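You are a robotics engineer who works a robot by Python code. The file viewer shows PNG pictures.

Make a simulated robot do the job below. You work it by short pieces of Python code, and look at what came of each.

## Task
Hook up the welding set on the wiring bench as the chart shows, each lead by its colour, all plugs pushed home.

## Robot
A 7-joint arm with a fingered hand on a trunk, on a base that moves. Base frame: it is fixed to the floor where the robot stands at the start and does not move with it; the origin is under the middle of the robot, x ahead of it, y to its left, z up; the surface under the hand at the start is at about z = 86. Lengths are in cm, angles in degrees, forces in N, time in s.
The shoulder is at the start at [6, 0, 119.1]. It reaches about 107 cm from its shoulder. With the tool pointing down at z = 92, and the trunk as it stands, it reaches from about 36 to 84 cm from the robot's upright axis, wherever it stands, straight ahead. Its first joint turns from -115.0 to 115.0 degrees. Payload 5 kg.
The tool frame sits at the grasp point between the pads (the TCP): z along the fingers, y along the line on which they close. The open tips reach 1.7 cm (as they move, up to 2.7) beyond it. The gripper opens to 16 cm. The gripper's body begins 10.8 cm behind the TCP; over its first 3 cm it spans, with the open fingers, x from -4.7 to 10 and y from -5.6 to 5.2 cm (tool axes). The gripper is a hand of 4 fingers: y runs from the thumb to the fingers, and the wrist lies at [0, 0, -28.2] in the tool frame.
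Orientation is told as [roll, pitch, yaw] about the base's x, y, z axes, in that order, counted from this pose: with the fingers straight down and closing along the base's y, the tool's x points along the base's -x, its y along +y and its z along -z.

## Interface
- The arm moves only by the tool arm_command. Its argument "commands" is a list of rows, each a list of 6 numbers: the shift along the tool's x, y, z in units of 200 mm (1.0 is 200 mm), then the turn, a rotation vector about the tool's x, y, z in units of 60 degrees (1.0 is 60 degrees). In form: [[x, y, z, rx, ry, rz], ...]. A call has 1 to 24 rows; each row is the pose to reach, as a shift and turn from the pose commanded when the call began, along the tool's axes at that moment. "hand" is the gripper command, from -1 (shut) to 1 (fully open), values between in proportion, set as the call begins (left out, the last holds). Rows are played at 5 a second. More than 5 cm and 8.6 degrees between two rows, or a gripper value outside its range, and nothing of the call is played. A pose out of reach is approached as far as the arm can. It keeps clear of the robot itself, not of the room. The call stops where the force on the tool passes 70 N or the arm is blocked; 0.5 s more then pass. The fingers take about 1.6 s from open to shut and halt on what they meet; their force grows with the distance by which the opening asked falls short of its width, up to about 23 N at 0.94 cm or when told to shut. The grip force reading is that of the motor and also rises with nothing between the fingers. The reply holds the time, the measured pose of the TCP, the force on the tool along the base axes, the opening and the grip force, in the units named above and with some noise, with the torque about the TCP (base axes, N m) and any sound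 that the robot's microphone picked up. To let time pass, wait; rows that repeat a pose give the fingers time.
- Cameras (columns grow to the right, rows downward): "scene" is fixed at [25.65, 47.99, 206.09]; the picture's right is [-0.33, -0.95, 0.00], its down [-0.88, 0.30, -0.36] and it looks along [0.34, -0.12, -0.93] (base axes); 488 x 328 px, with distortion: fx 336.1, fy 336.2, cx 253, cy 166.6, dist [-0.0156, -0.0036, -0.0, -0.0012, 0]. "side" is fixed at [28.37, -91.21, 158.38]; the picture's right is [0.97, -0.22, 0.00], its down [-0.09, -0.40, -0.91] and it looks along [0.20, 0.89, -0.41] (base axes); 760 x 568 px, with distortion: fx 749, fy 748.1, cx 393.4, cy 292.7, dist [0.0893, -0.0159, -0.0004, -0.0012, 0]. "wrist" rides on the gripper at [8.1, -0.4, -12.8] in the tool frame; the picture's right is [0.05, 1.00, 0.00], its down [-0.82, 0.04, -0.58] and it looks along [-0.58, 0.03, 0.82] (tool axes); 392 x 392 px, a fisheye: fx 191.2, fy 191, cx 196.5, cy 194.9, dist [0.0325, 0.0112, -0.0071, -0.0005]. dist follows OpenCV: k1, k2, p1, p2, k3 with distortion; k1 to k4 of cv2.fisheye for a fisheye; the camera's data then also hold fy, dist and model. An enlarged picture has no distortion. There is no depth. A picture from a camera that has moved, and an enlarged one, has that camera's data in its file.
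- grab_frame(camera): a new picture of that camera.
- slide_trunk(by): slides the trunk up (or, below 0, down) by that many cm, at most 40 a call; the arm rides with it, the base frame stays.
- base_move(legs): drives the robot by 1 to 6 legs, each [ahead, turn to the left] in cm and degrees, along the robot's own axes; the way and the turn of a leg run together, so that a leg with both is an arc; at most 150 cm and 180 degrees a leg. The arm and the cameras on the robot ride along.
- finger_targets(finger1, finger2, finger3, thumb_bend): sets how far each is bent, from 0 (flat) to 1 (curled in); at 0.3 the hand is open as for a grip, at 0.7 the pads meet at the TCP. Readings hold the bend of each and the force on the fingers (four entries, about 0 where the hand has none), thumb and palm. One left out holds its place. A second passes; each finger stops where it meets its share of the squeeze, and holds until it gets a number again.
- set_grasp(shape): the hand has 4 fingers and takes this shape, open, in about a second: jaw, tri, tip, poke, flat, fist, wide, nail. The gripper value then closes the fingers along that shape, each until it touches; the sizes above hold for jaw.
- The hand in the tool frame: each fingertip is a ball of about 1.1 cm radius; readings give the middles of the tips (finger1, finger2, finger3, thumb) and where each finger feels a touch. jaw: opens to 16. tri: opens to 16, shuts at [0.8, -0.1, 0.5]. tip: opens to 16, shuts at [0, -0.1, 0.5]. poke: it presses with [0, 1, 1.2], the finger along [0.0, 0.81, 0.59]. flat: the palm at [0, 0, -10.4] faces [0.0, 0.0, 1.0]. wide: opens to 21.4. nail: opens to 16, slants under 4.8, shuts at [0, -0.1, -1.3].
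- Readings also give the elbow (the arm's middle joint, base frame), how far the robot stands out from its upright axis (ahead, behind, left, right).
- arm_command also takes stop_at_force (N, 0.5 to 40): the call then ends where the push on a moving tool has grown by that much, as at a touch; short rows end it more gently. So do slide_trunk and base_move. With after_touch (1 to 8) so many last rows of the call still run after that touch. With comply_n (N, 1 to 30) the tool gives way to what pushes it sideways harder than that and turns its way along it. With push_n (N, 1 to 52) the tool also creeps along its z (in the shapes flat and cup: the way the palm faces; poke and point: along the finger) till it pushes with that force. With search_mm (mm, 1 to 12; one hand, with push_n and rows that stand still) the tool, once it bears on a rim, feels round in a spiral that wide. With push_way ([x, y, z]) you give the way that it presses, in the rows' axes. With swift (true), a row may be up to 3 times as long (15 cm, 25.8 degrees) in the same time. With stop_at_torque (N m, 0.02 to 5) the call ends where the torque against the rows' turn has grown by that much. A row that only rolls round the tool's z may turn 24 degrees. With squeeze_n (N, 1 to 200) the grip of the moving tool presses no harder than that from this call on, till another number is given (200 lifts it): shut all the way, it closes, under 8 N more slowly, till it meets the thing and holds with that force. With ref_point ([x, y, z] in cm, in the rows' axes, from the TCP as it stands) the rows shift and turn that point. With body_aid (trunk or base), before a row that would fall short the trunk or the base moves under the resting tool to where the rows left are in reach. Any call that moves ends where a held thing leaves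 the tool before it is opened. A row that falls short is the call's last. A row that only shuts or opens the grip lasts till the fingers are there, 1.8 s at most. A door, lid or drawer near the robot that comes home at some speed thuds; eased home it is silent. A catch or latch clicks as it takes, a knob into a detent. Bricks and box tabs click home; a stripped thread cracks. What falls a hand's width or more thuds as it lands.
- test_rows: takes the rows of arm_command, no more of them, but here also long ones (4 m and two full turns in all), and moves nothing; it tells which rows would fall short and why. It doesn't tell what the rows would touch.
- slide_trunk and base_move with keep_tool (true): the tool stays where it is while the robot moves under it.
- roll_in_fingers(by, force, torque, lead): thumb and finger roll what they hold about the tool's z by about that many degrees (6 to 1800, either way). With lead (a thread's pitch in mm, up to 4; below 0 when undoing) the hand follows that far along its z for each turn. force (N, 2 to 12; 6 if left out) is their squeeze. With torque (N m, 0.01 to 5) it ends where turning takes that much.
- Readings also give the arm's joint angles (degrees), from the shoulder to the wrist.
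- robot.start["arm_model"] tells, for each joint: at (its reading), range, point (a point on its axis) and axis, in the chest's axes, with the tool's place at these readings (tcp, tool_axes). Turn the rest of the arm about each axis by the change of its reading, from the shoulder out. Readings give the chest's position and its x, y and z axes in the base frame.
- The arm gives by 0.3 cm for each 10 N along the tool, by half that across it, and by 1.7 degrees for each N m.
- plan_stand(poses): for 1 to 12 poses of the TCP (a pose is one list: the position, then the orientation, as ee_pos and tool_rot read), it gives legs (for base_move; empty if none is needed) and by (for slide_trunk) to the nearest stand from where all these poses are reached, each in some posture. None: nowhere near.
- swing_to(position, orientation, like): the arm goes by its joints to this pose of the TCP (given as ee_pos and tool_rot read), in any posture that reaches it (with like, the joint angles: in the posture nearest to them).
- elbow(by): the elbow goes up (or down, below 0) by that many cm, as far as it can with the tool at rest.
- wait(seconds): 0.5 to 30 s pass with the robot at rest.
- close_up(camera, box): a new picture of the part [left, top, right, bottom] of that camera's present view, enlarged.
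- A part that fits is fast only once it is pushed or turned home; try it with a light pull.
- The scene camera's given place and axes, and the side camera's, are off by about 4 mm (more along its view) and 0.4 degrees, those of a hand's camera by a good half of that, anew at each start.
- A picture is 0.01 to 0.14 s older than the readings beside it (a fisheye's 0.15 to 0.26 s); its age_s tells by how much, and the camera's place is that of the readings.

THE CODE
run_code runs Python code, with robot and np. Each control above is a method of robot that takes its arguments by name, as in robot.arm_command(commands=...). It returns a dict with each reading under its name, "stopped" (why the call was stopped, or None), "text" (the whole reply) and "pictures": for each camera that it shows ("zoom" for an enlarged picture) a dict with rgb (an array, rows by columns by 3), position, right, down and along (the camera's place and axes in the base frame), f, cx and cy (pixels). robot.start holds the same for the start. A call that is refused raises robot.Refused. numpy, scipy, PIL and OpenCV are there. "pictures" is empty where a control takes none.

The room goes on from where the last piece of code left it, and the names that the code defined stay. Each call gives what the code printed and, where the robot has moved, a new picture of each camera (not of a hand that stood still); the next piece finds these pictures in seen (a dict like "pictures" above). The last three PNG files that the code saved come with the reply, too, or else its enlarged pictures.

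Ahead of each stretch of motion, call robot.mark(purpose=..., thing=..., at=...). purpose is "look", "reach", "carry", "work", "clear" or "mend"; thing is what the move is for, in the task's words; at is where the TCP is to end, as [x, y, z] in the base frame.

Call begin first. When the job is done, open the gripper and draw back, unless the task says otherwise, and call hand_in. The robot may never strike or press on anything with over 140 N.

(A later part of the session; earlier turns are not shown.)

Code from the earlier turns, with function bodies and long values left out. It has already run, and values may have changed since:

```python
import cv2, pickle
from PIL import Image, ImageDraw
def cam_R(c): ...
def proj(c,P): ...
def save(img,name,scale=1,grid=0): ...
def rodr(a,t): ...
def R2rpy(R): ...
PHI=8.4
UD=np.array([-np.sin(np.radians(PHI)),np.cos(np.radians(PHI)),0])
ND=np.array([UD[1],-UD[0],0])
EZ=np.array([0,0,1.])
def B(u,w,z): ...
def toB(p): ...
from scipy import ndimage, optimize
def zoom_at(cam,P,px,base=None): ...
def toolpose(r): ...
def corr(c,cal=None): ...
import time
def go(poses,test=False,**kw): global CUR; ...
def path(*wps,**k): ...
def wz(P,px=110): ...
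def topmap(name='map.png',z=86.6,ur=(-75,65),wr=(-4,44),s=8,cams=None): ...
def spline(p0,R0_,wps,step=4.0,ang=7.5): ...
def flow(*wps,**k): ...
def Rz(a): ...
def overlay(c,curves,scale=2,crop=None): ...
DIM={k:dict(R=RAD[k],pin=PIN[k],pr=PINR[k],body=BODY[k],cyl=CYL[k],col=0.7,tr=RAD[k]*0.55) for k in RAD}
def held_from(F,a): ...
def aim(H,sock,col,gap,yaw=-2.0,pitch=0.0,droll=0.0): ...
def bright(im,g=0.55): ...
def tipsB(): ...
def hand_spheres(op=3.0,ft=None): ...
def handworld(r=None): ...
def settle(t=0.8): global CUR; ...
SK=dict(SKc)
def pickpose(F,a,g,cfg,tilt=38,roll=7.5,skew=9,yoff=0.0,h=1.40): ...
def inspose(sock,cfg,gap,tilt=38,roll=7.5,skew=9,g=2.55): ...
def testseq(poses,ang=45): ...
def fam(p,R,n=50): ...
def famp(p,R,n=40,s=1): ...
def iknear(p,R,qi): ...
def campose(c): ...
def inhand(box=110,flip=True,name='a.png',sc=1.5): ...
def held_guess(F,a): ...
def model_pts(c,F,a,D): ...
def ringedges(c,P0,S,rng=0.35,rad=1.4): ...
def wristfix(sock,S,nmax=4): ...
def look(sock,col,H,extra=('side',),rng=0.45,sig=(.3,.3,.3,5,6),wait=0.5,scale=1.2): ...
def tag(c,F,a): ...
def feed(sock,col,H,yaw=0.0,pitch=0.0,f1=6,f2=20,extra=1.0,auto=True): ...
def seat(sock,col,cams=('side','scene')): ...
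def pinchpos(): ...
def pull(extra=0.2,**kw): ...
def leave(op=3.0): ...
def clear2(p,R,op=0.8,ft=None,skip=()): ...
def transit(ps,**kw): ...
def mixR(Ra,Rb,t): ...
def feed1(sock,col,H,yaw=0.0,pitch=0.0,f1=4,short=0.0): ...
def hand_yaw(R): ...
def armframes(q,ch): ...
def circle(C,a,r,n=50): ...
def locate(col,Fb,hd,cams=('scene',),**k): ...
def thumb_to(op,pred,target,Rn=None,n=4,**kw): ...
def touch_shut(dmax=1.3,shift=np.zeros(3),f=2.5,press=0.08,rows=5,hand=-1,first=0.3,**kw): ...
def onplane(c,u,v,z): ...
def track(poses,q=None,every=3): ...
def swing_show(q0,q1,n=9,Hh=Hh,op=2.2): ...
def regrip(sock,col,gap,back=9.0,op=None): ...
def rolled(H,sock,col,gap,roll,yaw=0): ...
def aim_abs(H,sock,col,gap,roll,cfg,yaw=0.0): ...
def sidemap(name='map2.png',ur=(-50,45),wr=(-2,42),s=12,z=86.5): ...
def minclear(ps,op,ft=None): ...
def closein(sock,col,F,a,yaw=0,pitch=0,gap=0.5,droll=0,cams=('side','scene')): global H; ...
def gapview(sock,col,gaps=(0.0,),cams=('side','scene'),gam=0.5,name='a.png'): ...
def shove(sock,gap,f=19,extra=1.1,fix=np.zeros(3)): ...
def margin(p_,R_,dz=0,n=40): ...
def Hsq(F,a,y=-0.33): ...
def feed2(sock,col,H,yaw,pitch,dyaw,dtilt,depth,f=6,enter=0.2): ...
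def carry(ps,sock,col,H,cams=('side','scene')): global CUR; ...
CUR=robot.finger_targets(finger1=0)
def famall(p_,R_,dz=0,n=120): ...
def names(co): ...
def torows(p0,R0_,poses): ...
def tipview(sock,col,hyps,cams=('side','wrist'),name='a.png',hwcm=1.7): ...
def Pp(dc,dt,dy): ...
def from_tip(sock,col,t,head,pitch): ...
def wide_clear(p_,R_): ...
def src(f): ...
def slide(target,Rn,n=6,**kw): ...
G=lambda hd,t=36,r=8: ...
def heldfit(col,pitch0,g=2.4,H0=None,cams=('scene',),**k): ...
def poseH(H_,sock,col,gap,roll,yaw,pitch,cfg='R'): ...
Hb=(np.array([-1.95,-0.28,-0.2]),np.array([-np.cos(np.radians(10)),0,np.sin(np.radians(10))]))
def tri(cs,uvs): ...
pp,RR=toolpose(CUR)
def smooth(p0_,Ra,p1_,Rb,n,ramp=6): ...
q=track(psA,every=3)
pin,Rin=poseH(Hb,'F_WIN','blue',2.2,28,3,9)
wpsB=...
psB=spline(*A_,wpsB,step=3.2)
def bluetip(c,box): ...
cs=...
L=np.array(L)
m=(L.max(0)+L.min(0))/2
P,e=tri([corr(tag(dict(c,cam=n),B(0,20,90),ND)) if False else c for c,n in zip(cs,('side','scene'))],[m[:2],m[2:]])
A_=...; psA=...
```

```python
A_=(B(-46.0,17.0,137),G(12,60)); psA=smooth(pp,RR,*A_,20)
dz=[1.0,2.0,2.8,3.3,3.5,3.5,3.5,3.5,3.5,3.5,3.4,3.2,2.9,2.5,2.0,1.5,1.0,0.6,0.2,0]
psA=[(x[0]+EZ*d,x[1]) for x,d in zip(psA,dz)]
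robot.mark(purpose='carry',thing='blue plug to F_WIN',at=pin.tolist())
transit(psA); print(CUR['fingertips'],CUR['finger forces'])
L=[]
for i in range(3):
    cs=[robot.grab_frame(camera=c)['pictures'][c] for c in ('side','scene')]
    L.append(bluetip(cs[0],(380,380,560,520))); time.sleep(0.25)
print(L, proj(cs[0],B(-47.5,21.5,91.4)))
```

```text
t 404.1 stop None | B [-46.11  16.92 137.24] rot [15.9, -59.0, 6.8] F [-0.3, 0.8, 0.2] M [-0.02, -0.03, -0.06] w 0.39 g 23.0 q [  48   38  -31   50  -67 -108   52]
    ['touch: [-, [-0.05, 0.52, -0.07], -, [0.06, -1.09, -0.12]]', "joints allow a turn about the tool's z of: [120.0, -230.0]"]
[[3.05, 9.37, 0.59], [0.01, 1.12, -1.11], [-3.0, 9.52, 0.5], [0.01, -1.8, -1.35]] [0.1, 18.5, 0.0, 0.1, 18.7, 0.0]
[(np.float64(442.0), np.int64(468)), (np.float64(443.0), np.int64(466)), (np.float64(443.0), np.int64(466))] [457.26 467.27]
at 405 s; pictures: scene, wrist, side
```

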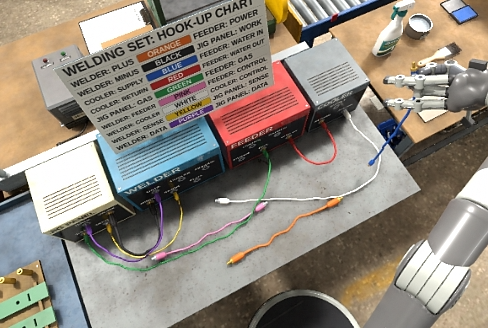

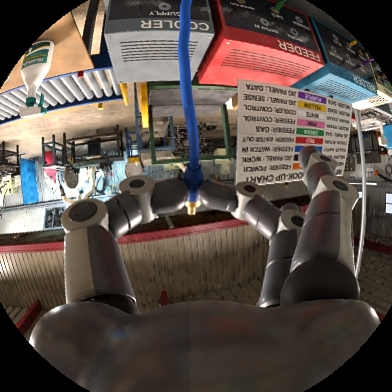

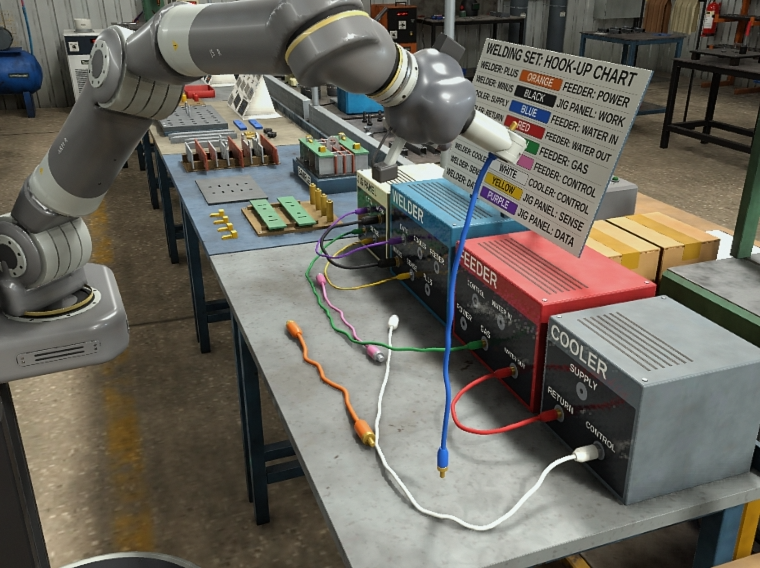

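```python
cs=[robot.grab_frame(camera=c)['pictures'][c] for c in ('side','scene')]
print(bluetip(cs[0],(380,380,560,520)),bluetip(cs[1],(355,140,390,175)))
P,e=tri(cs,[bluetip(cs[0],(380,380,560,520)),bluetip(cs[1],(355,140,390,175))]); print(toB(P),e)
Hn=heldfit('blue',33,cams=('side',)); inhand(box=90)
```

```text
(np.float64(443.0), np.int64(466)) (np.float64(371.0), np.int64(164))
[-47.14  23.69  91.93] [-0.64  0.21 -0.42 -1.69]
blue face B [-46.59  15.95 139.27] head -13.5 pitch 66.0 sd [0.02 0.02 0.01 1.65 0.67] n [29, 19] {}
held (array([-2.22, -0.38, -0.33]), array([-0.99, -0.05, -0.15])) level tilt -8.6
at 405 s; pictures: fit.png, a.png
```

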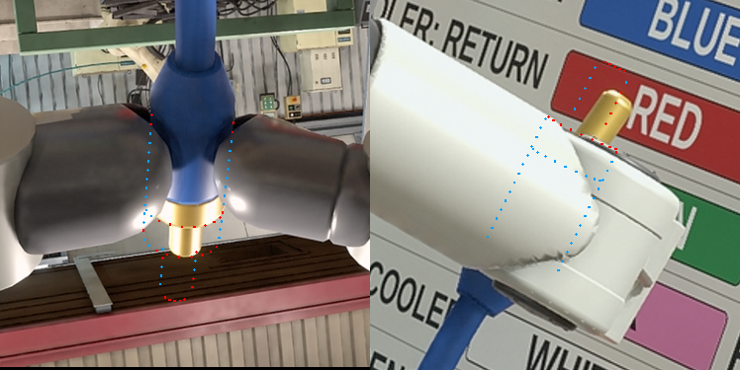

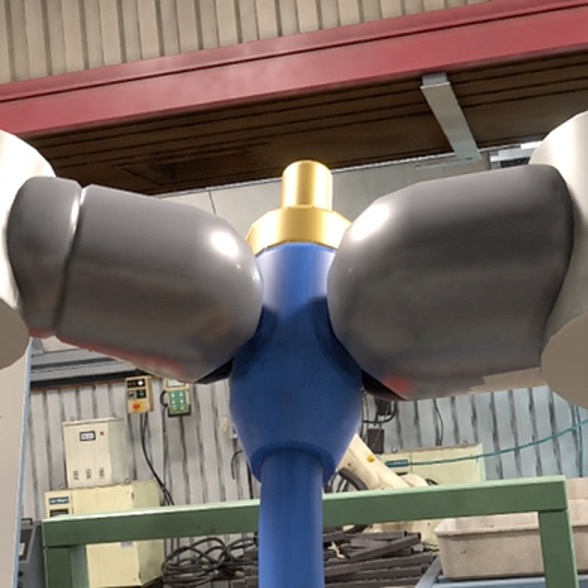

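```python
Hb=(np.array([-1.95,-0.28,-0.1]),np.array([-np.cos(np.radians(10)),0,np.sin(np.radians(10))])); H=Hb
pin,Rin=poseH(Hb,'F_WIN','blue',2.3,28,3,9)
wpsB=[(B(-45.2,15.6,133),G(12,60)),(B(-41.5,15.3,128),G(14,58)),(B(-35,15.2,120.5),G(16,53)),(B(-27,14.8,111.5),G(15,44,13)),(B(-21,11.5,103),mixR(G(10,33,18),Rin,0.4)),(pin,Rin)]
psB=flow(*wpsB,step=2.9); print(len(psB)); print(go(psB,test=True)[:100]); print([clear2(*x,0.8,CUR['fingertips'])['panel'] for x in psB[-4:]])
robot.mark(purpose='carry',thing='blue plug to F_WIN',at=pin.tolist())
go(psB); print(CUR['fingertips'],CUR['finger forces'])
if CUR['finger forces'][1]>5 and not CUR['stopped']:
    CUR=robot.finger_targets(finger1=0,finger3=0); print(CUR['fingertips'],CUR['finger forces'])
    F,a,_=look('F_WIN','blue',H,('side','scene'),wait=0.2)
    print(held_from(F,a))
```

```text
19
every row is in reach
fingertips at the last pose, as now bent (base frame): [[64.2, 30.0, 100.2], [
[9.07, 7.19, 4.98, 2.6]
t 408.8 stop None | B [-19.87   5.22  97.2 ] rot [28.5, -17.3, 6.3] F [-0.3, 1.1, -0.1] M [0.0, -0.02, -0.01] w 0.4 g 10.2 q [ 17  56 -33  66 -90 -93  59]
    ['touch: [-, [-0.04, 0.6, -0.1], -, [-0.03, -1.04, -0.16]]', "joints allow a turn about the tool's z of: [110.0, -230.0]"]
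[[3.05, 9.37, 0.59], [0.03, 1.34, -1.0], [-3.0, 9.38, 0.47], [0.0, -1.79, -1.36]] [0.0, 10.5, 0.0, 0.0, 10.7, 0.1]
[[2.98, 12.19, -1.3], [-0.03, 1.21, -1.05], [-3.05, 12.42, -1.38], [0.04, -1.98, -1.33]] [0.0, 8.9, 0.1, 0.0, 9.3, 0.0]
rings [('F_WIN', 43), ('F_POWER', 43)] fix [ 0.01  0.03  0.03 -0.04  0.05 -0.01] rms 0.01
blue face B [-20.05   2.89  97.48] head 10.1 pitch 2.4 sd [0.02 0.01 0.01 0.46 0.46] n [41, 7, 20] {}
tip - socket (u,w,z) [ 0.23  1.86 -0.46]
(array([-2.16, -0.32,  0.3 ]), array([-0.94,  0.06,  0.33]))
at 410 s; pictures: scene, wrist, side, fit.png
```

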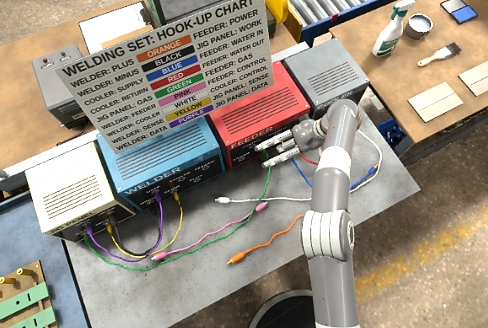

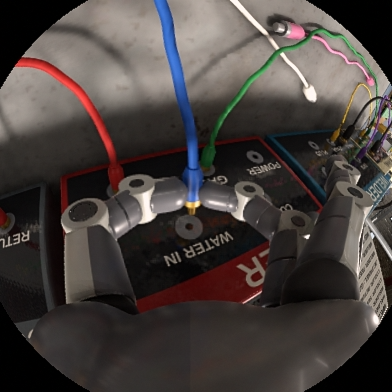

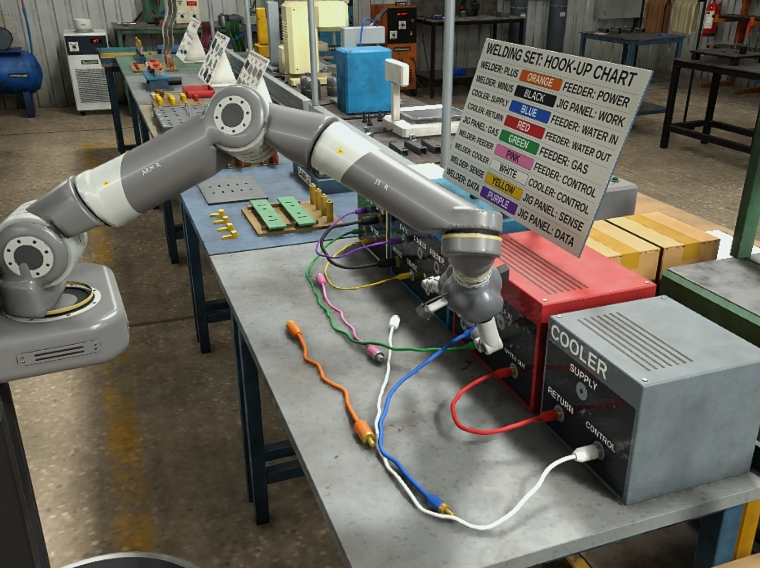

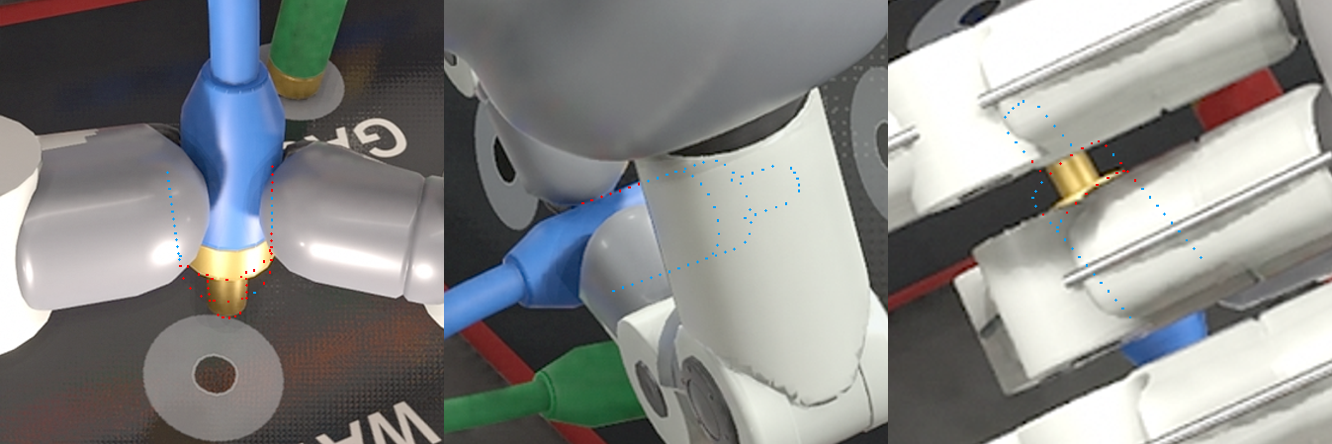

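```python
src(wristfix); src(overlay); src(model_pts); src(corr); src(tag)
def three(sock,col,H_,hw=3.2):
    pp,RR=toolpose(CUR); F_=pp+RR@H_[0]; a_=RR@H_[1]; S=handworld()
    Sp=np.vstack([S]+[[*(F_+a_*s_),DIM[col]['R']+0.25] for s_ in np.arange(-DIM[col]['body'],-0.4,0.5)]+[[*(F_+a_*s_),DIM[col]['pr']+0.2] for s_ in (0.4,0.9,DIM[col]['pin'])])
    cal=wristfix(sock,Sp); c0=F_-a_*1.0
    cams=[corr(wz(c0,80),cal)]+[corr(zoom_at(c,c0,{'side':100,'scene':50}[c])) for c in ('side','scene')]
    for c in cams: c['rgb']=bright(c['rgb'],0.65); tag(c,F_,a_)
    return cams
def rings_of(F_,a_,col):
    D=DIM[col]; e1=np.cross(a_,EZ); e1/=np.linalg.norm(e1); e2=np.cross(e1,a_); th=np.linspace(0,2*np.pi,24,endpoint=False)
    cir=lambda s,r:F_+a_*s+r*(np.outer(np.cos(th),e1)+np.outer(np.sin(th),e2))
    return np.vstack([cir(D['pin'],D['pr']),cir(0,D['R']),cir(-D['col'],D['R']),cir(-D['body'],D['tr'])])
def show3(cams,F_,a_,col,name='a.png',hw=3.0,px=620,cen=None):
    ims=[]; c0=F_-a_*1.0 if cen is None else cen
    for z in cams:
        ppc=z['f']/np.linalg.norm(c0-z['position']); u=proj(z,c0); h=hw*ppc
        ims.append(np.array(overlay(z,[(proj(z,rings_of(F_,a_,col)),(255,0,0))],4,[u[0]-h,u[1]-h,u[0]+h,u[1]+h]).resize((px,px),Image.LANCZOS)))
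    save(np.hstack(ims),name)
cams3=three('F_WIN','blue',Hb); pp,RR=toolpose(CUR); F0=pp+RR@Hb[0]; a0=RR@Hb[1]; show3(cams3,F0,a0,'blue')
```

```text
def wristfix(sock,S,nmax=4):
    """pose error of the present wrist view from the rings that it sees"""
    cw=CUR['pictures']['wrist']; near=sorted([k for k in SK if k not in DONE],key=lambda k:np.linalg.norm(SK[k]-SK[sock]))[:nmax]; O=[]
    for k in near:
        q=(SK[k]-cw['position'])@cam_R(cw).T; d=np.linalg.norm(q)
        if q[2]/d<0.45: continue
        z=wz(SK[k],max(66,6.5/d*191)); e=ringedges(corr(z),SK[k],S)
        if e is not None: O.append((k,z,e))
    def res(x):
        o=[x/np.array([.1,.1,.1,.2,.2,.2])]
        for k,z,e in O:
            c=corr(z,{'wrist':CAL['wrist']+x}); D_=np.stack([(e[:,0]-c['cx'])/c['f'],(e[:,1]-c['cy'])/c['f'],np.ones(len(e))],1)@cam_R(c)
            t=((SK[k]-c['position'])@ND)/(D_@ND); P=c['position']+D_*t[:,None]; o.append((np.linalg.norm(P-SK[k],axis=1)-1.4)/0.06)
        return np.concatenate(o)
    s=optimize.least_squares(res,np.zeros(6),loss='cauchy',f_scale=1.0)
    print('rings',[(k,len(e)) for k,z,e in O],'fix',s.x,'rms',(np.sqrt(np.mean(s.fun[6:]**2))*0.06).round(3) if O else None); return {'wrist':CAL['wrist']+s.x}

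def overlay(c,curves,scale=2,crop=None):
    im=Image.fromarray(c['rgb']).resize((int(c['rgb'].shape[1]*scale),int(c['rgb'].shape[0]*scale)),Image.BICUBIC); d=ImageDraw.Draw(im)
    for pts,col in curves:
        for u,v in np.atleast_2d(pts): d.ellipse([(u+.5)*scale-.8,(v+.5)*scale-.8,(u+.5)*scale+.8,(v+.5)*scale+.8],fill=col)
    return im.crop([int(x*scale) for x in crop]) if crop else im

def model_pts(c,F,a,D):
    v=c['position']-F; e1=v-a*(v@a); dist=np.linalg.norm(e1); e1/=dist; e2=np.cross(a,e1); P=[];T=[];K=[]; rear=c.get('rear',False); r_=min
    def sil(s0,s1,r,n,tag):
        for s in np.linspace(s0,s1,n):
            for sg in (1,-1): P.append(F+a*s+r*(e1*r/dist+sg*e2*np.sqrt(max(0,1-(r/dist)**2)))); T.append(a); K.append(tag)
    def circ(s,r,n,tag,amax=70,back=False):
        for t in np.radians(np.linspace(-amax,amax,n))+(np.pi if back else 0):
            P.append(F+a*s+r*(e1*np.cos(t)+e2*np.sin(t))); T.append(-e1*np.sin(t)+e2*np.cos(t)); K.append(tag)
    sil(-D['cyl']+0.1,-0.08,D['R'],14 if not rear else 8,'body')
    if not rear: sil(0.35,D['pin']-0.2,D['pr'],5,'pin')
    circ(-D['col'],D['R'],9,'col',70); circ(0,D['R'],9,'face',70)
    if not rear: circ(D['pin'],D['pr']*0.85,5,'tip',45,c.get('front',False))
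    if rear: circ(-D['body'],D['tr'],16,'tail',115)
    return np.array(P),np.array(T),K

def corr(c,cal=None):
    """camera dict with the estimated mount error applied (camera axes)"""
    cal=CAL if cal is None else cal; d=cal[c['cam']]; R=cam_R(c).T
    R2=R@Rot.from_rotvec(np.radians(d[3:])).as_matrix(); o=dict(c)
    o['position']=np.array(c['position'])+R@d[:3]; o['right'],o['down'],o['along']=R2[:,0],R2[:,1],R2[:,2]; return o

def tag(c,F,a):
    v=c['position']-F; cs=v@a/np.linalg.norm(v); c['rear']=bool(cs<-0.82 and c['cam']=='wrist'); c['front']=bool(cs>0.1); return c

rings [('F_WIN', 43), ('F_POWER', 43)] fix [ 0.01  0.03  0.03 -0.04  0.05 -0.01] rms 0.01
at 410 s; pictures: a.png
```

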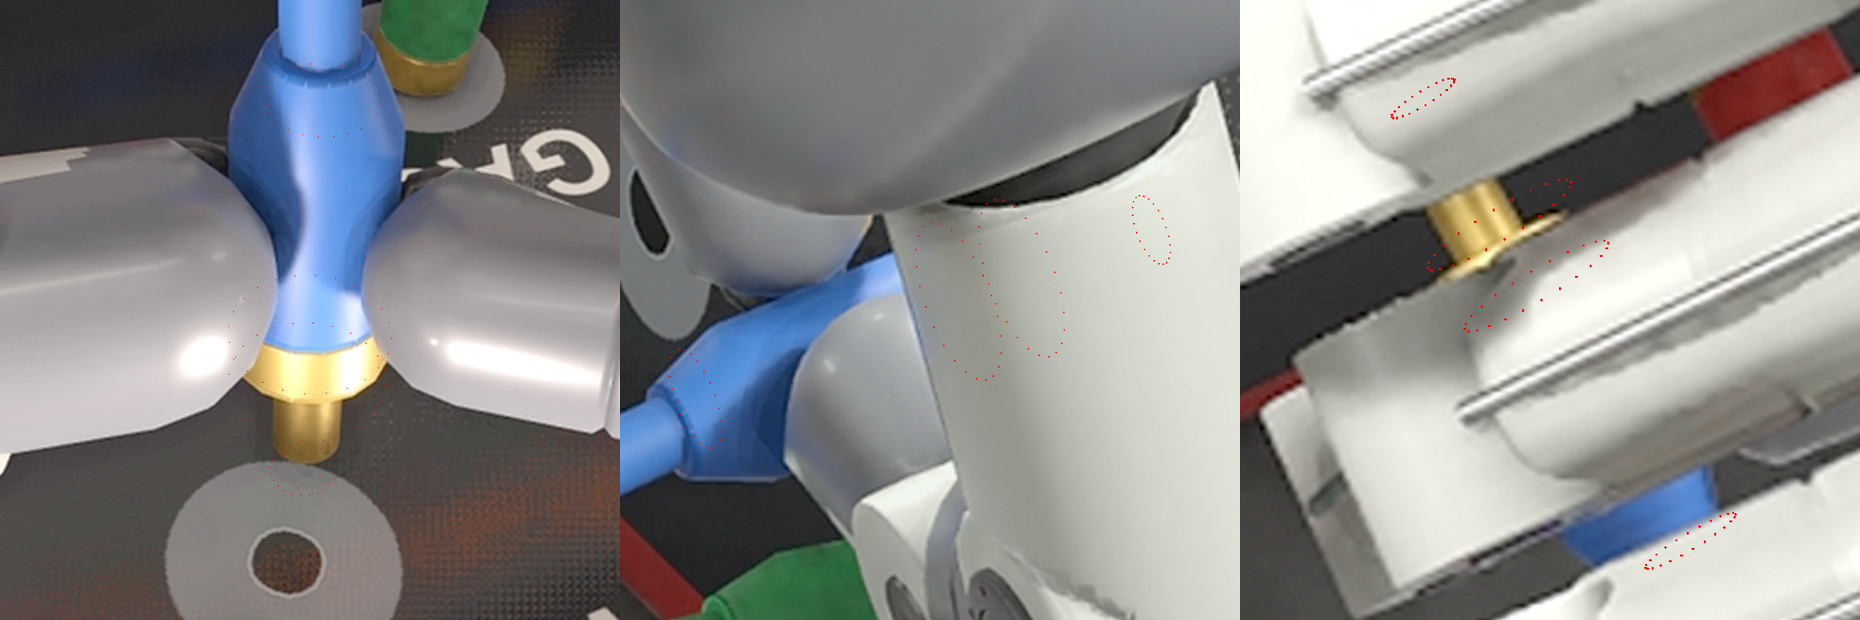

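```python
def show3(cams,F_,a_,col,name='a.png',hw=3.0,px=620,cen=None,extra=None):
    global V3
    ims=[]; c0=F_-a_*1.0 if cen is None else cen; V3=[]
    for z in cams:
        ppc=z['f']/np.linalg.norm(c0-z['position']); u=proj(z,c0); h=hw*ppc; s=px/(2*h); V3.append((u-h,s))
        M=np.array([[s,0,-(u[0]-h)*s],[0,s,-(u[1]-h)*s]]); im=Image.fromarray(cv2.warpAffine(z['rgb'],M,(px,px),flags=cv2.INTER_CUBIC)); d=ImageDraw.Draw(im)
        for P_,k in [(rings_of(F_,a_,col),(255,0,0))]+(extra or []):
            for x,y in (proj(z,P_)-(u-h))*s: d.ellipse([x-1.2,y-1.2,x+1.2,y+1.2],fill=k)
        ims.append(np.array(im))
    save(np.hstack(ims),name)
def handfit(cams,obs,F_,a_,px=620):
    e1=np.cross(a_,EZ); e1/=np.linalg.norm(e1); e2=np.cross(e1,a_); th=np.linspace(0,2*np.pi,180,endpoint=False)
    def unpack(x):
        an=a_+e1*x[3]+e2*x[4]; return F_+x[:3],an/np.linalg.norm(an)
    def res(x):
        Fx,ax=unpack(x); o=[x[:3]/8,x[3:]/2]; f1=np.cross(ax,EZ); f1/=np.linalg.norm(f1); f2=np.cross(f1,ax)
        for kind,(X,Y),*prm in obs:
            i=int(X//px); z=cams[i]; uv=V3[i][0]+np.array([X-i*px,Y])/V3[i][1]; k=np.linalg.norm(Fx-z['position'])/z['f']
            if kind=='pt': o.append((proj(z,Fx+ax*prm[0])-uv)*k)
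            if kind=='near':
                v=z['position']-Fx; v=v-ax*(v@ax); v/=np.linalg.norm(v); o.append((proj(z,Fx+ax*prm[0]+v*prm[1])-uv)*k)
            if kind=='ring': o.append([np.linalg.norm(proj(z,Fx+ax*prm[0]+prm[1]*(np.outer(np.cos(th),f1)+np.outer(np.sin(th),f2)))-uv,axis=1).min()*k])
            if kind=='axis':
                d=np.array([(uv[0]-z['cx'])/z['f'],(uv[1]-z['cy'])/z['f'],1])@cam_R(z); n=np.cross(d,ax); n/=np.linalg.norm(n); o.append([abs((Fx-z['position'])@n)-prm[0]])
        return np.concatenate(o)
    s=optimize.least_squares(res,np.zeros(5)); print('res',s.fun[5:].round(2)); Fx,ax=unpack(s.x)
    print('face',toB(Fx),'head',round(np.degrees(np.arctan2(ax[1],ax[0]))-PHI,1),'pitch',round(np.degrees(np.arcsin(ax[2])),1)); return Fx,ax
show3(cams3,F0,a0,'blue')
obs=[('near',(306,462),1.45,0.31),('near',(312,402),0,0.8),('near',(314,350),-0.7,0.8),('near',(326,87),-3.6,0.5),('pt',(672,431),-3.6),('axis',(893,254),0.8),('axis',(1464,193),0.0),('ring',(1565,213),0,0.8)]
F,a=handfit(cams3,obs,F0,a0); print(held_from(F,a), toB(F+a*1.45)-toB(SK['F_WIN']))
show3(cams3,F,a,'blue',cen=F0-a0*1.0)
```

```text
res [-0.01  0.02 -0.04  0.02 -0.04  0.03 -0.04 -0.04 -0.03 -0.03 -0.05  0.07  0.01]
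face [-20.06   3.38  97.52] head 1.8 pitch 11.3
(array([-1.71, -0.25,  0.13]), array([-0.99,  0.01,  0.13])) [ 0.01  2.36 -0.21]
at 410 s; pictures: a.png
```

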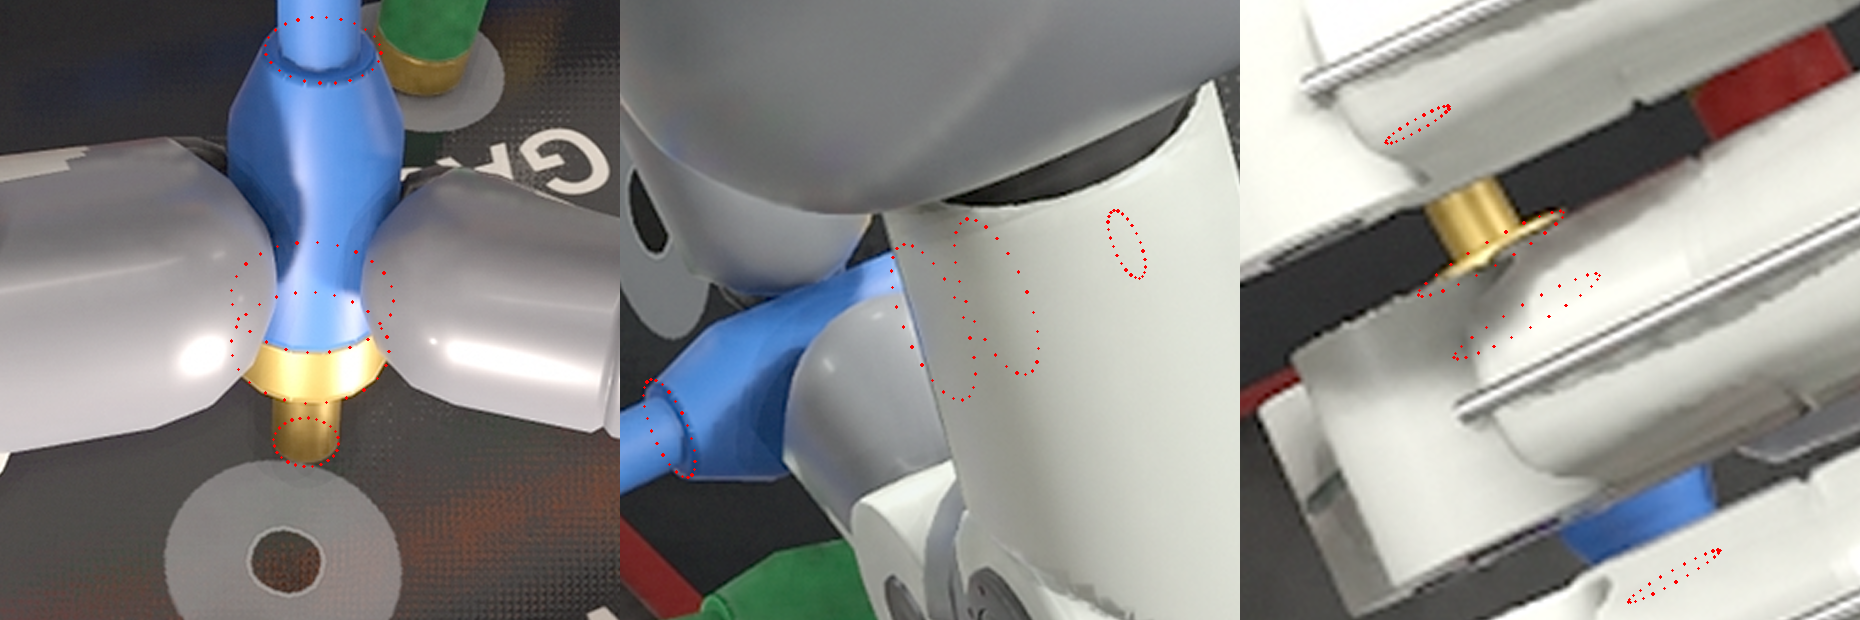

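```python
H=held_from(F,a); ft=CUR['fingertips']; op=ft[1][1]-ft[3][1]-2.2
for droll in (0,-6,6):
  for yaw,pitch in ((3,11),(5,11),(5,13),(7,11)):
    pe,Rt=aim(H,'F_WIN','blue',-0.2,yaw=yaw,pitch=pitch,droll=droll)
    g=(H[0]-np.array([0,H[0][1],-0.25]))@H[1]; pv=H[0]-H[1]*g; c1=SK['F_WIN']-ND*(g+1.45-1.0); o=[]
    for dy,dt in ((0,0),(1,5),(1,10)):
        Rn=Rz(dy)@rodr(-UD,np.radians(dt))@Rt; o.append(clear2(c1-Rn@pv,Rn,op,ft)['panel'])
    print(droll,yaw,pitch,clear2(pe,Rt,op,ft)['panel'],o,round(np.degrees(np.arcsin(Rt[2,1])),1))
```

```text
0 3 11 0.86 [0.12, 0.71, 0.67] 26.9
0 5 11 0.98 [0.48, 0.56, 0.53] 26.5
0 5 13 1.29 [0.66, 0.55, 0.51] 26.3
0 7 11 0.72 [0.27, 0.42, 0.39] 26.1
-6 3 11 0.68 [-0.06, 0.72, 0.83] 21.0
-6 5 11 1.05 [0.32, 0.69, 0.69] 20.6
-6 5 13 1.25 [0.55, 0.69, 0.69] 20.4
-6 7 11 1.25 [0.62, 0.54, 0.55] 20.3
6 3 11 0.95 [0.25, 0.59, 0.51] 32.7
6 5 11 0.63 [-0.05, 0.45, 0.37] 32.4
6 5 13 0.94 [0.27, 0.42, 0.34] 32.1
6 7 11 0.31 [-0.33, 0.31, 0.23] 32.0
at 410 s; pictures: none, as the robot has not moved
```

```python
pt,Rt=aim(H,'F_WIN','blue',0.42,yaw=5,pitch=11,droll=-4)
go(path((pt,Rt,0.6),ang=2)); print(CUR['fingertips'],CUR['finger forces'])
settle(0.5); cams3=three('F_WIN','blue',H); pp,RR=toolpose(CUR); F0=pp+RR@H[0]; a0=RR@H[1]
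print(toB(F0+a0*1.45)-toB(SK['F_WIN']))
th=np.linspace(0,2*np.pi,24,endpoint=False); hole=lambda s,r:[(SK[s]+r*(np.outer(np.cos(th),UD)+np.outer(np.sin(th),EZ)),(0,255,0))]
show3(cams3,F0,a0,'blue',extra=hole('F_WIN',0.4))
```

```text
t 411.0 stop None | B [-20.07   3.24  97.4 ] rot [23.9, -18.0, 9.6] F [0.6, -0.1, -0.7] M [-0.02, -0.05, -0.01] w 12.99 g 9.3 q [ 15  58 -34  62 -92 -92  59]
    ['touch: [-, [0.02, 0.5, -0.1], -, [0.09, -1.01, -0.06]]', "joints allow a turn about the tool's z of: [110.0, -230.0]"]
[[3.03, 12.34, -1.43], [-0.03, 1.21, -1.05], [-2.91, 12.64, -1.54], [0.04, -1.98, -1.33]] [0.1, 9.2, 0.0, 0.1, 9.3, 0.0]
rings [('F_WIN', 47), ('F_CONTROL', 17), ('F_POWER', 35)] fix [ 0.08  0.01 -0.    0.03  0.1   0.05] rms 0.009
[ 0.04  0.32 -0.09]
at 411 s; pictures: scene, wrist, side, a.png
```

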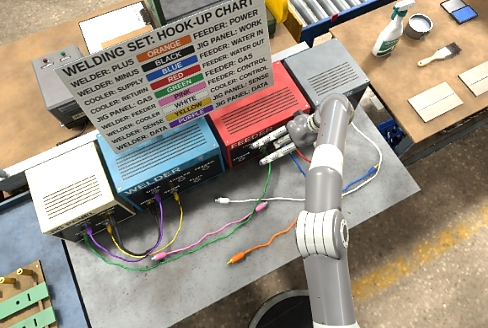

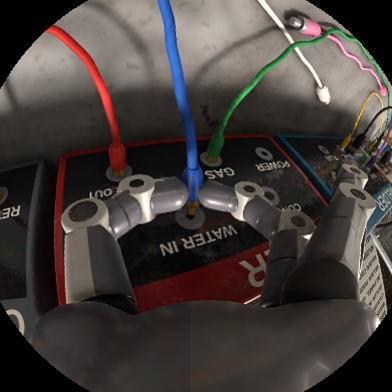

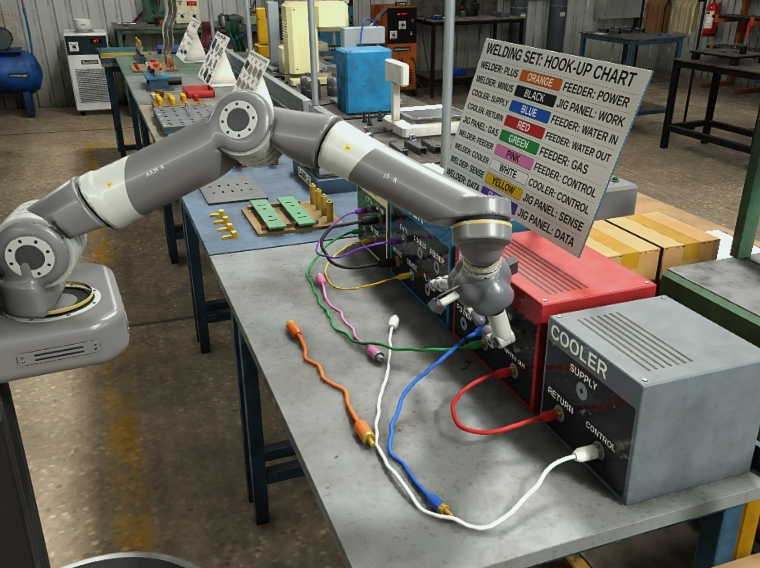

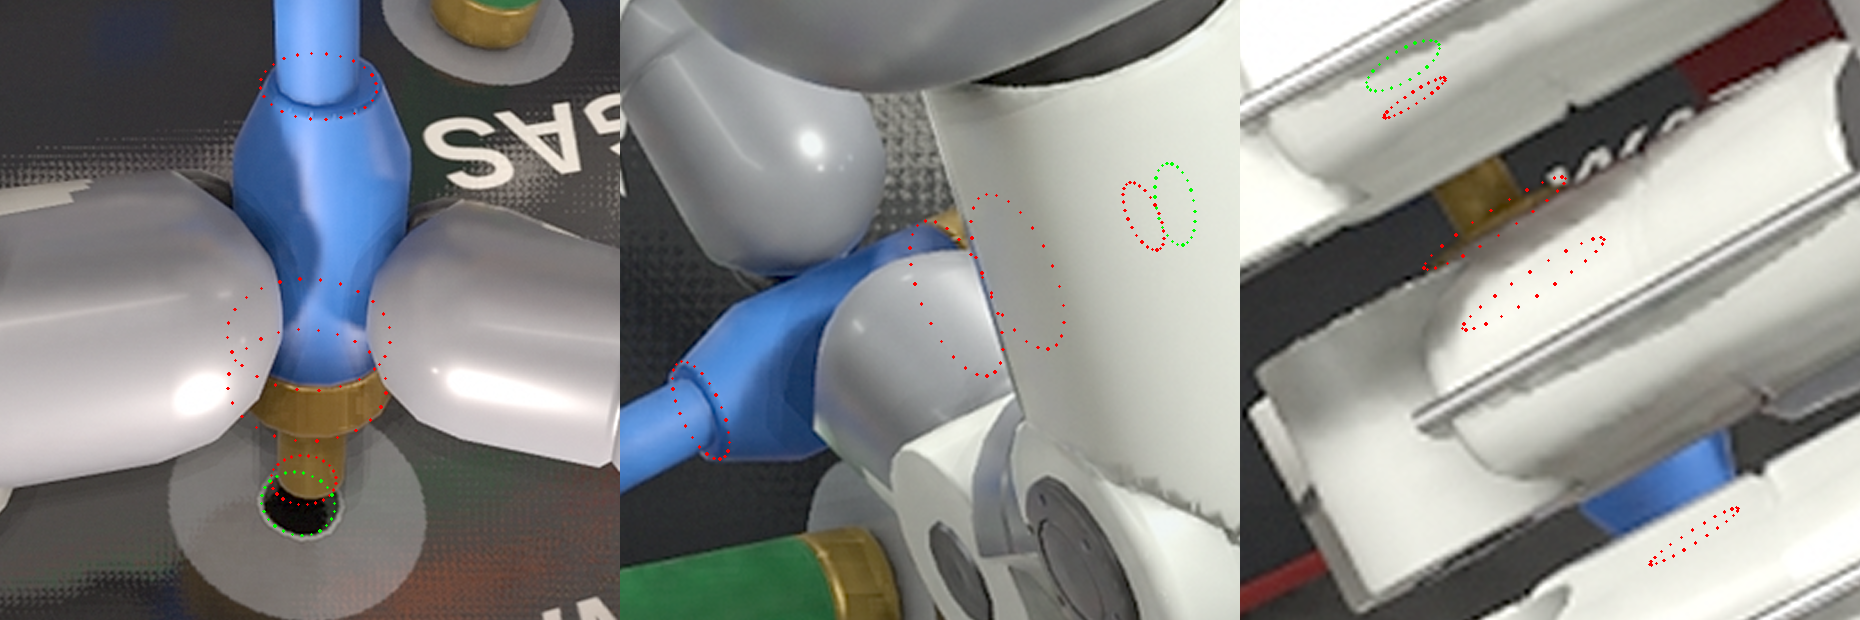

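```python
robot.mark(purpose='work',thing='blue plug into F_WIN',at=(toolpose(CUR)[0]+ND*1.4).tolist())
feed2('F_WIN','blue',H,5,11,1,4,1.1,f=6)
settle(0.3); Hs=held_from(SK['F_WIN']-ND*0.5,ND); cams3=three('F_WIN','blue',Hs)
show3(cams3,SK['F_WIN']-ND*0.5,ND,'blue',extra=hole('F_WIN',0.4))
```

```text
10 {'table': 10.6, 'panel': 0.55, 'plug': (4.9, 'F_WOUT'), 'cord': (5.6, 'F_WOUT')}
t 413.4 stop stopped in row 9: the force on the tool changed by as much as was asked; the commanded pose now lies on the row's line, as far along as the tool got | B [-20.18   2.2   98.1 ] rot [23.4, -21.6, 10.7] F [1.2, -0.3, -1.7] M [0.01, -0.01, -0.06] w 13.05 g 9.0 q [ 15  57 -34  63 -91 -89  54]
    ['touch: [-, [0.64, 0.53, -0.21], -, [-0.14, -1.08, 0.02]]', "joints allow a turn about the tool's z of: [110.0, -220.0]", "stopped in row 9: the force on the tool changed by as much as was asked; the commanded pose now lies on the row's line, as far along as the tool got"]
pinch short of its aim by 0.51 [0.0, 8.7, 0.0, 0.0, 10.5, 0.0]
rings [('F_WIN', 19), ('F_CONTROL', 63), ('F_POWER', 48)] fix [ 0.18  0.09  0.03 -0.04 -0.01  0.05] rms 0.011
at 413 s; pictures: scene, wrist, side, a.png
```

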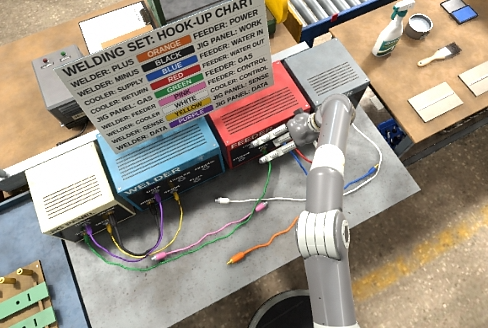

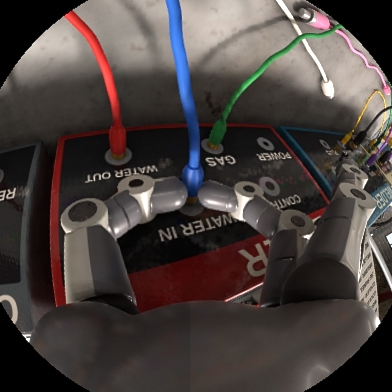

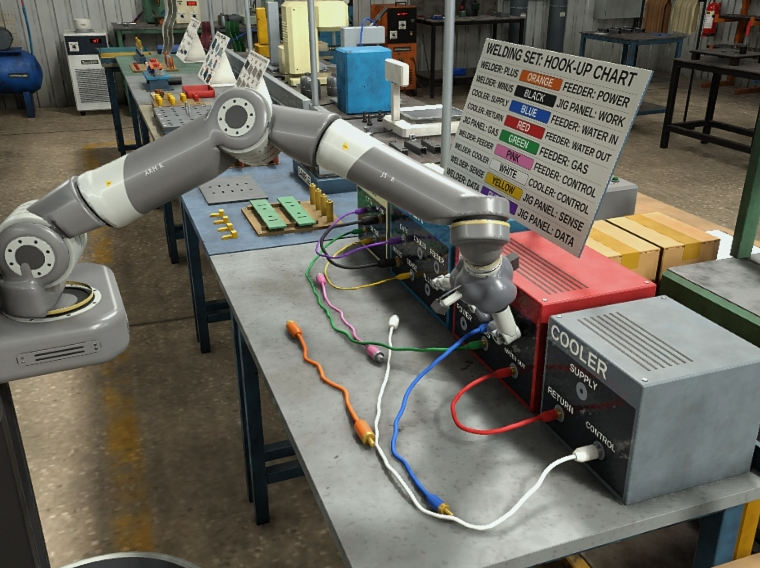

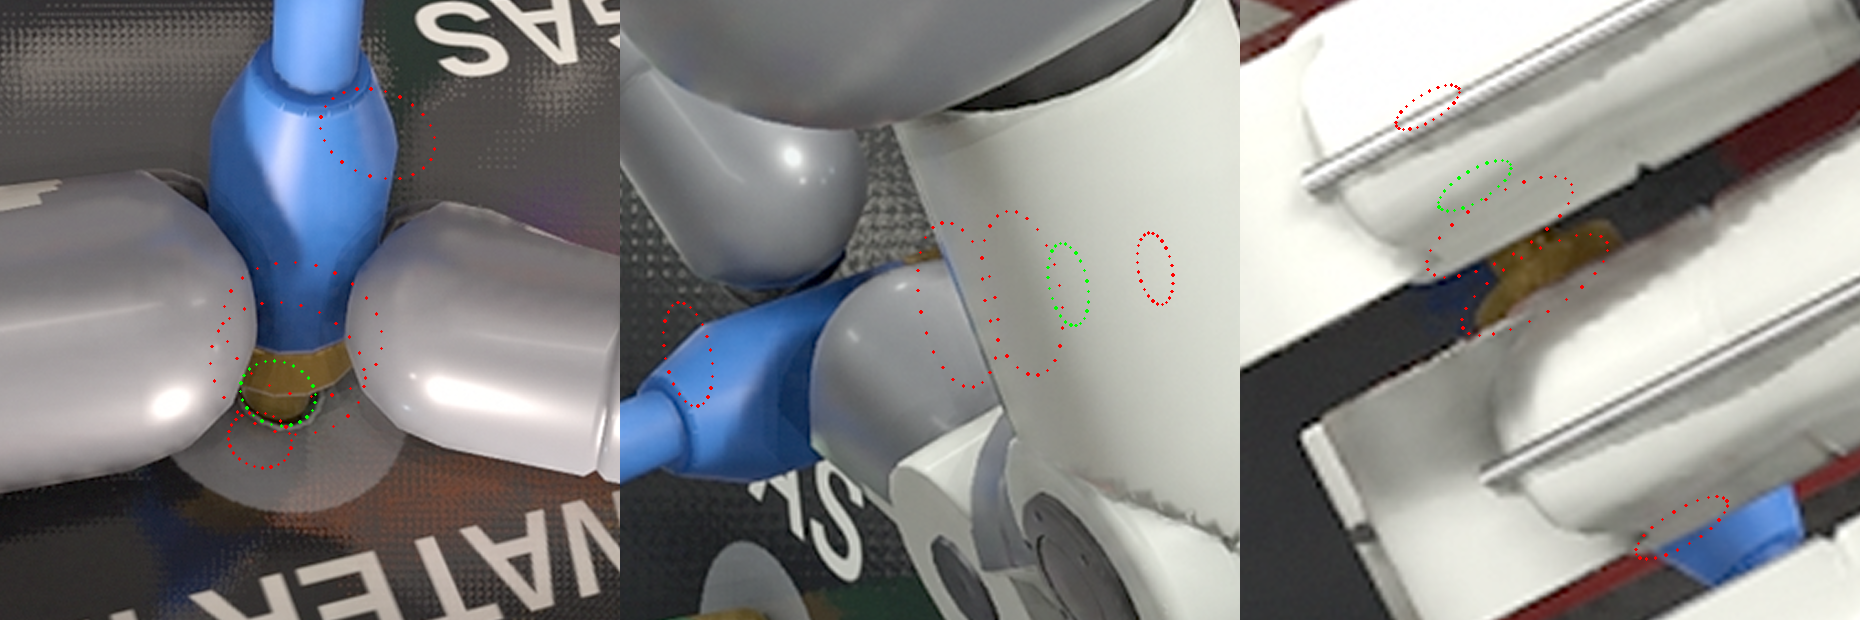

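```python
obs=[('near',(291,395),0,0.8),('near',(297,352),-0.7,0.8),('near',(322,113),-3.6,0.5),('pt',(655,428),-3.6),('axis',(905,262),0.8),('ring',(1620,240),0,0.8),('axis',(1802,530),0.6)]
pp,RR=toolpose(CUR); F,a=handfit(cams3,obs,pp+RR@H[0],RR@H[1]); print(held_from(F,a),H)
tip=F+a*1.45; print('tip',toB(tip)-toB(SK['F_WIN']),'at panel',toB(F+a*((SK['F_WIN']-F)@ND)/(a@ND))-toB(SK['F_WIN']))
show3(cams3,F,a,'blue',cen=SK['F_WIN']-ND*1.5,extra=hole('F_WIN',0.4))
print(CUR['contact_force'],CUR['fingertips'])
```

```text
res [-0.07 -0.02 -0.08 -0.02 -0.05 -0.1  -0.01 -0.07 -0.15  0.11 -0.04]
face [-20.12   0.76  97.95] head 7.2 pitch 4.5
(array([-1.29, -0.17,  0.46]), array([-0.95, -0.04,  0.3 ])) (array([-1.71, -0.25,  0.13]), array([-0.99,  0.01,  0.13]))
tip [ 0.08 -0.27  0.06] at panel [ 0.05 -0.    0.04]
[1.2, -0.3, -1.7] [[3.03, 12.34, -1.43], [-0.03, 1.21, -1.05], [-2.91, 12.64, -1.54], [0.04, -1.98, -1.33]]
at 413 s; pictures: a.png
```

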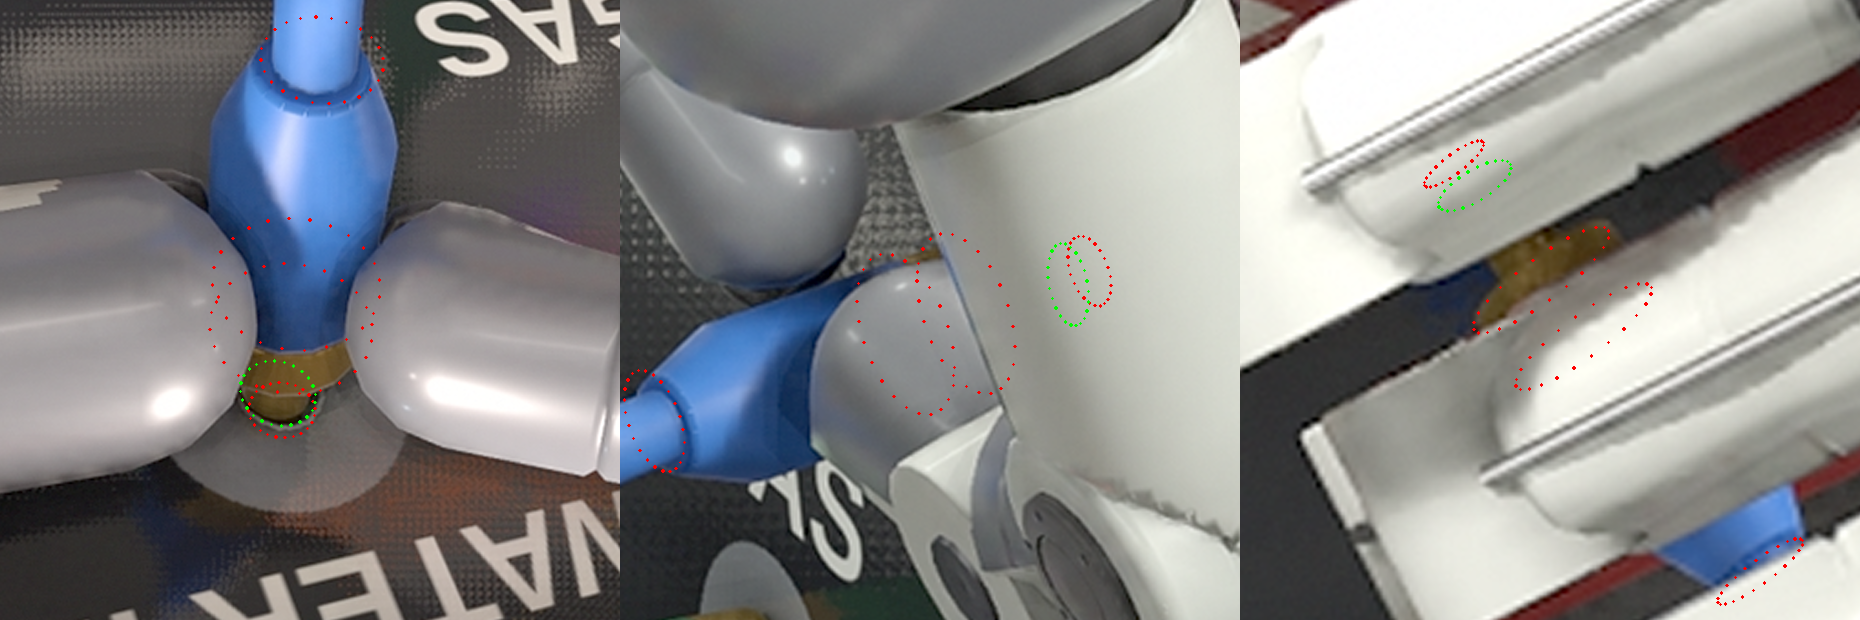

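```python
Hc=held_from(F,a); ft=CUR['fingertips']; op=ft[1][1]-ft[3][1]-2.2
def worst(p_,R_,op,ft):
    S=hand_spheres(op,ft); P=S[:,:3]@R_.T+p_; Pb=np.array([toB(x) for x in P]); w=Pb[:,1]+0.40; dz=np.maximum(0,Pb[:,2]-107)
    d=np.where(dz>0,np.sqrt(np.maximum(w,0)**2+dz**2),w)-S[:,3]; i=np.argsort(d)[:2]; return [(round(d[j],2),S[j,:3].round(1).tolist()) for j in i]
print(worst(pp,RR,op,ft), np.degrees(np.arcsin(RR[2,1])))
for dr in (20,26,32):
  for yaw,pitch in ((0,0),(2,1),(2,3),(0,3)):
    print(dr,yaw,pitch,[worst(*aim(Hc,'F_WIN','blue',g_,yaw=yaw,pitch=pitch,droll=dr),op,ft)[0] for g_ in (-0.3,-1.0)])
```

```text
[(np.float64(1.03), [0.0, -4.3, -1.7]), (np.float64(1.08), [0.0, -4.3, -1.7])] 21.665850622482004
20 0 0 [(np.float64(0.47), [-2.9, 12.6, -1.5]), (np.float64(0.29), [-2.9, 12.6, -1.5])]
20 2 1 [(np.float64(0.71), [-2.9, 12.6, -1.5]), (np.float64(0.35), [-2.9, 12.6, -1.5])]
20 2 3 [(np.float64(0.93), [-2.9, 12.6, -1.5]), (np.float64(0.48), [-2.9, 12.6, -1.5])]
20 0 3 [(np.float64(0.75), [-2.9, 12.6, -1.5]), (np.float64(0.37), [-2.9, 12.6, -1.5])]
26 0 0 [(np.float64(0.39), [-6.0, 0.0, -14.5]), (np.float64(0.06), [-6.0, 0.0, -14.5])]
26 2 1 [(np.float64(0.24), [-6.0, 0.0, -14.5]), (np.float64(-0.01), [-6.0, 0.0, -14.5])]
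26 2 3 [(np.float64(0.4), [-6.0, 0.0, -14.5]), (np.float64(0.01), [-6.0, 0.0, -14.5])]
26 0 3 [(np.float64(0.67), [-6.0, 0.0, -14.5]), (np.float64(0.19), [-6.0, 0.0, -14.5])]
32 0 0 [(np.float64(-0.36), [-6.0, 0.0, -14.5]), (np.float64(-1.01), [-6.0, 0.0, -14.5])]
32 2 1 [(np.float64(-0.63), [-6.0, 0.0, -14.5]), (np.float64(-1.23), [-6.0, 0.0, -14.5])]
32 2 3 [(np.float64(-0.34), [-6.0, 0.0, -14.5]), (np.float64(-1.02), [-6.0, 0.0, -14.5])]
32 0 3 [(np.float64(0.1), [-6.0, 0.0, -14.5]), (np.float64(-0.6), [-6.0, 0.0, -14.5])]
at 413 s; pictures: none, as the robot has not moved
```

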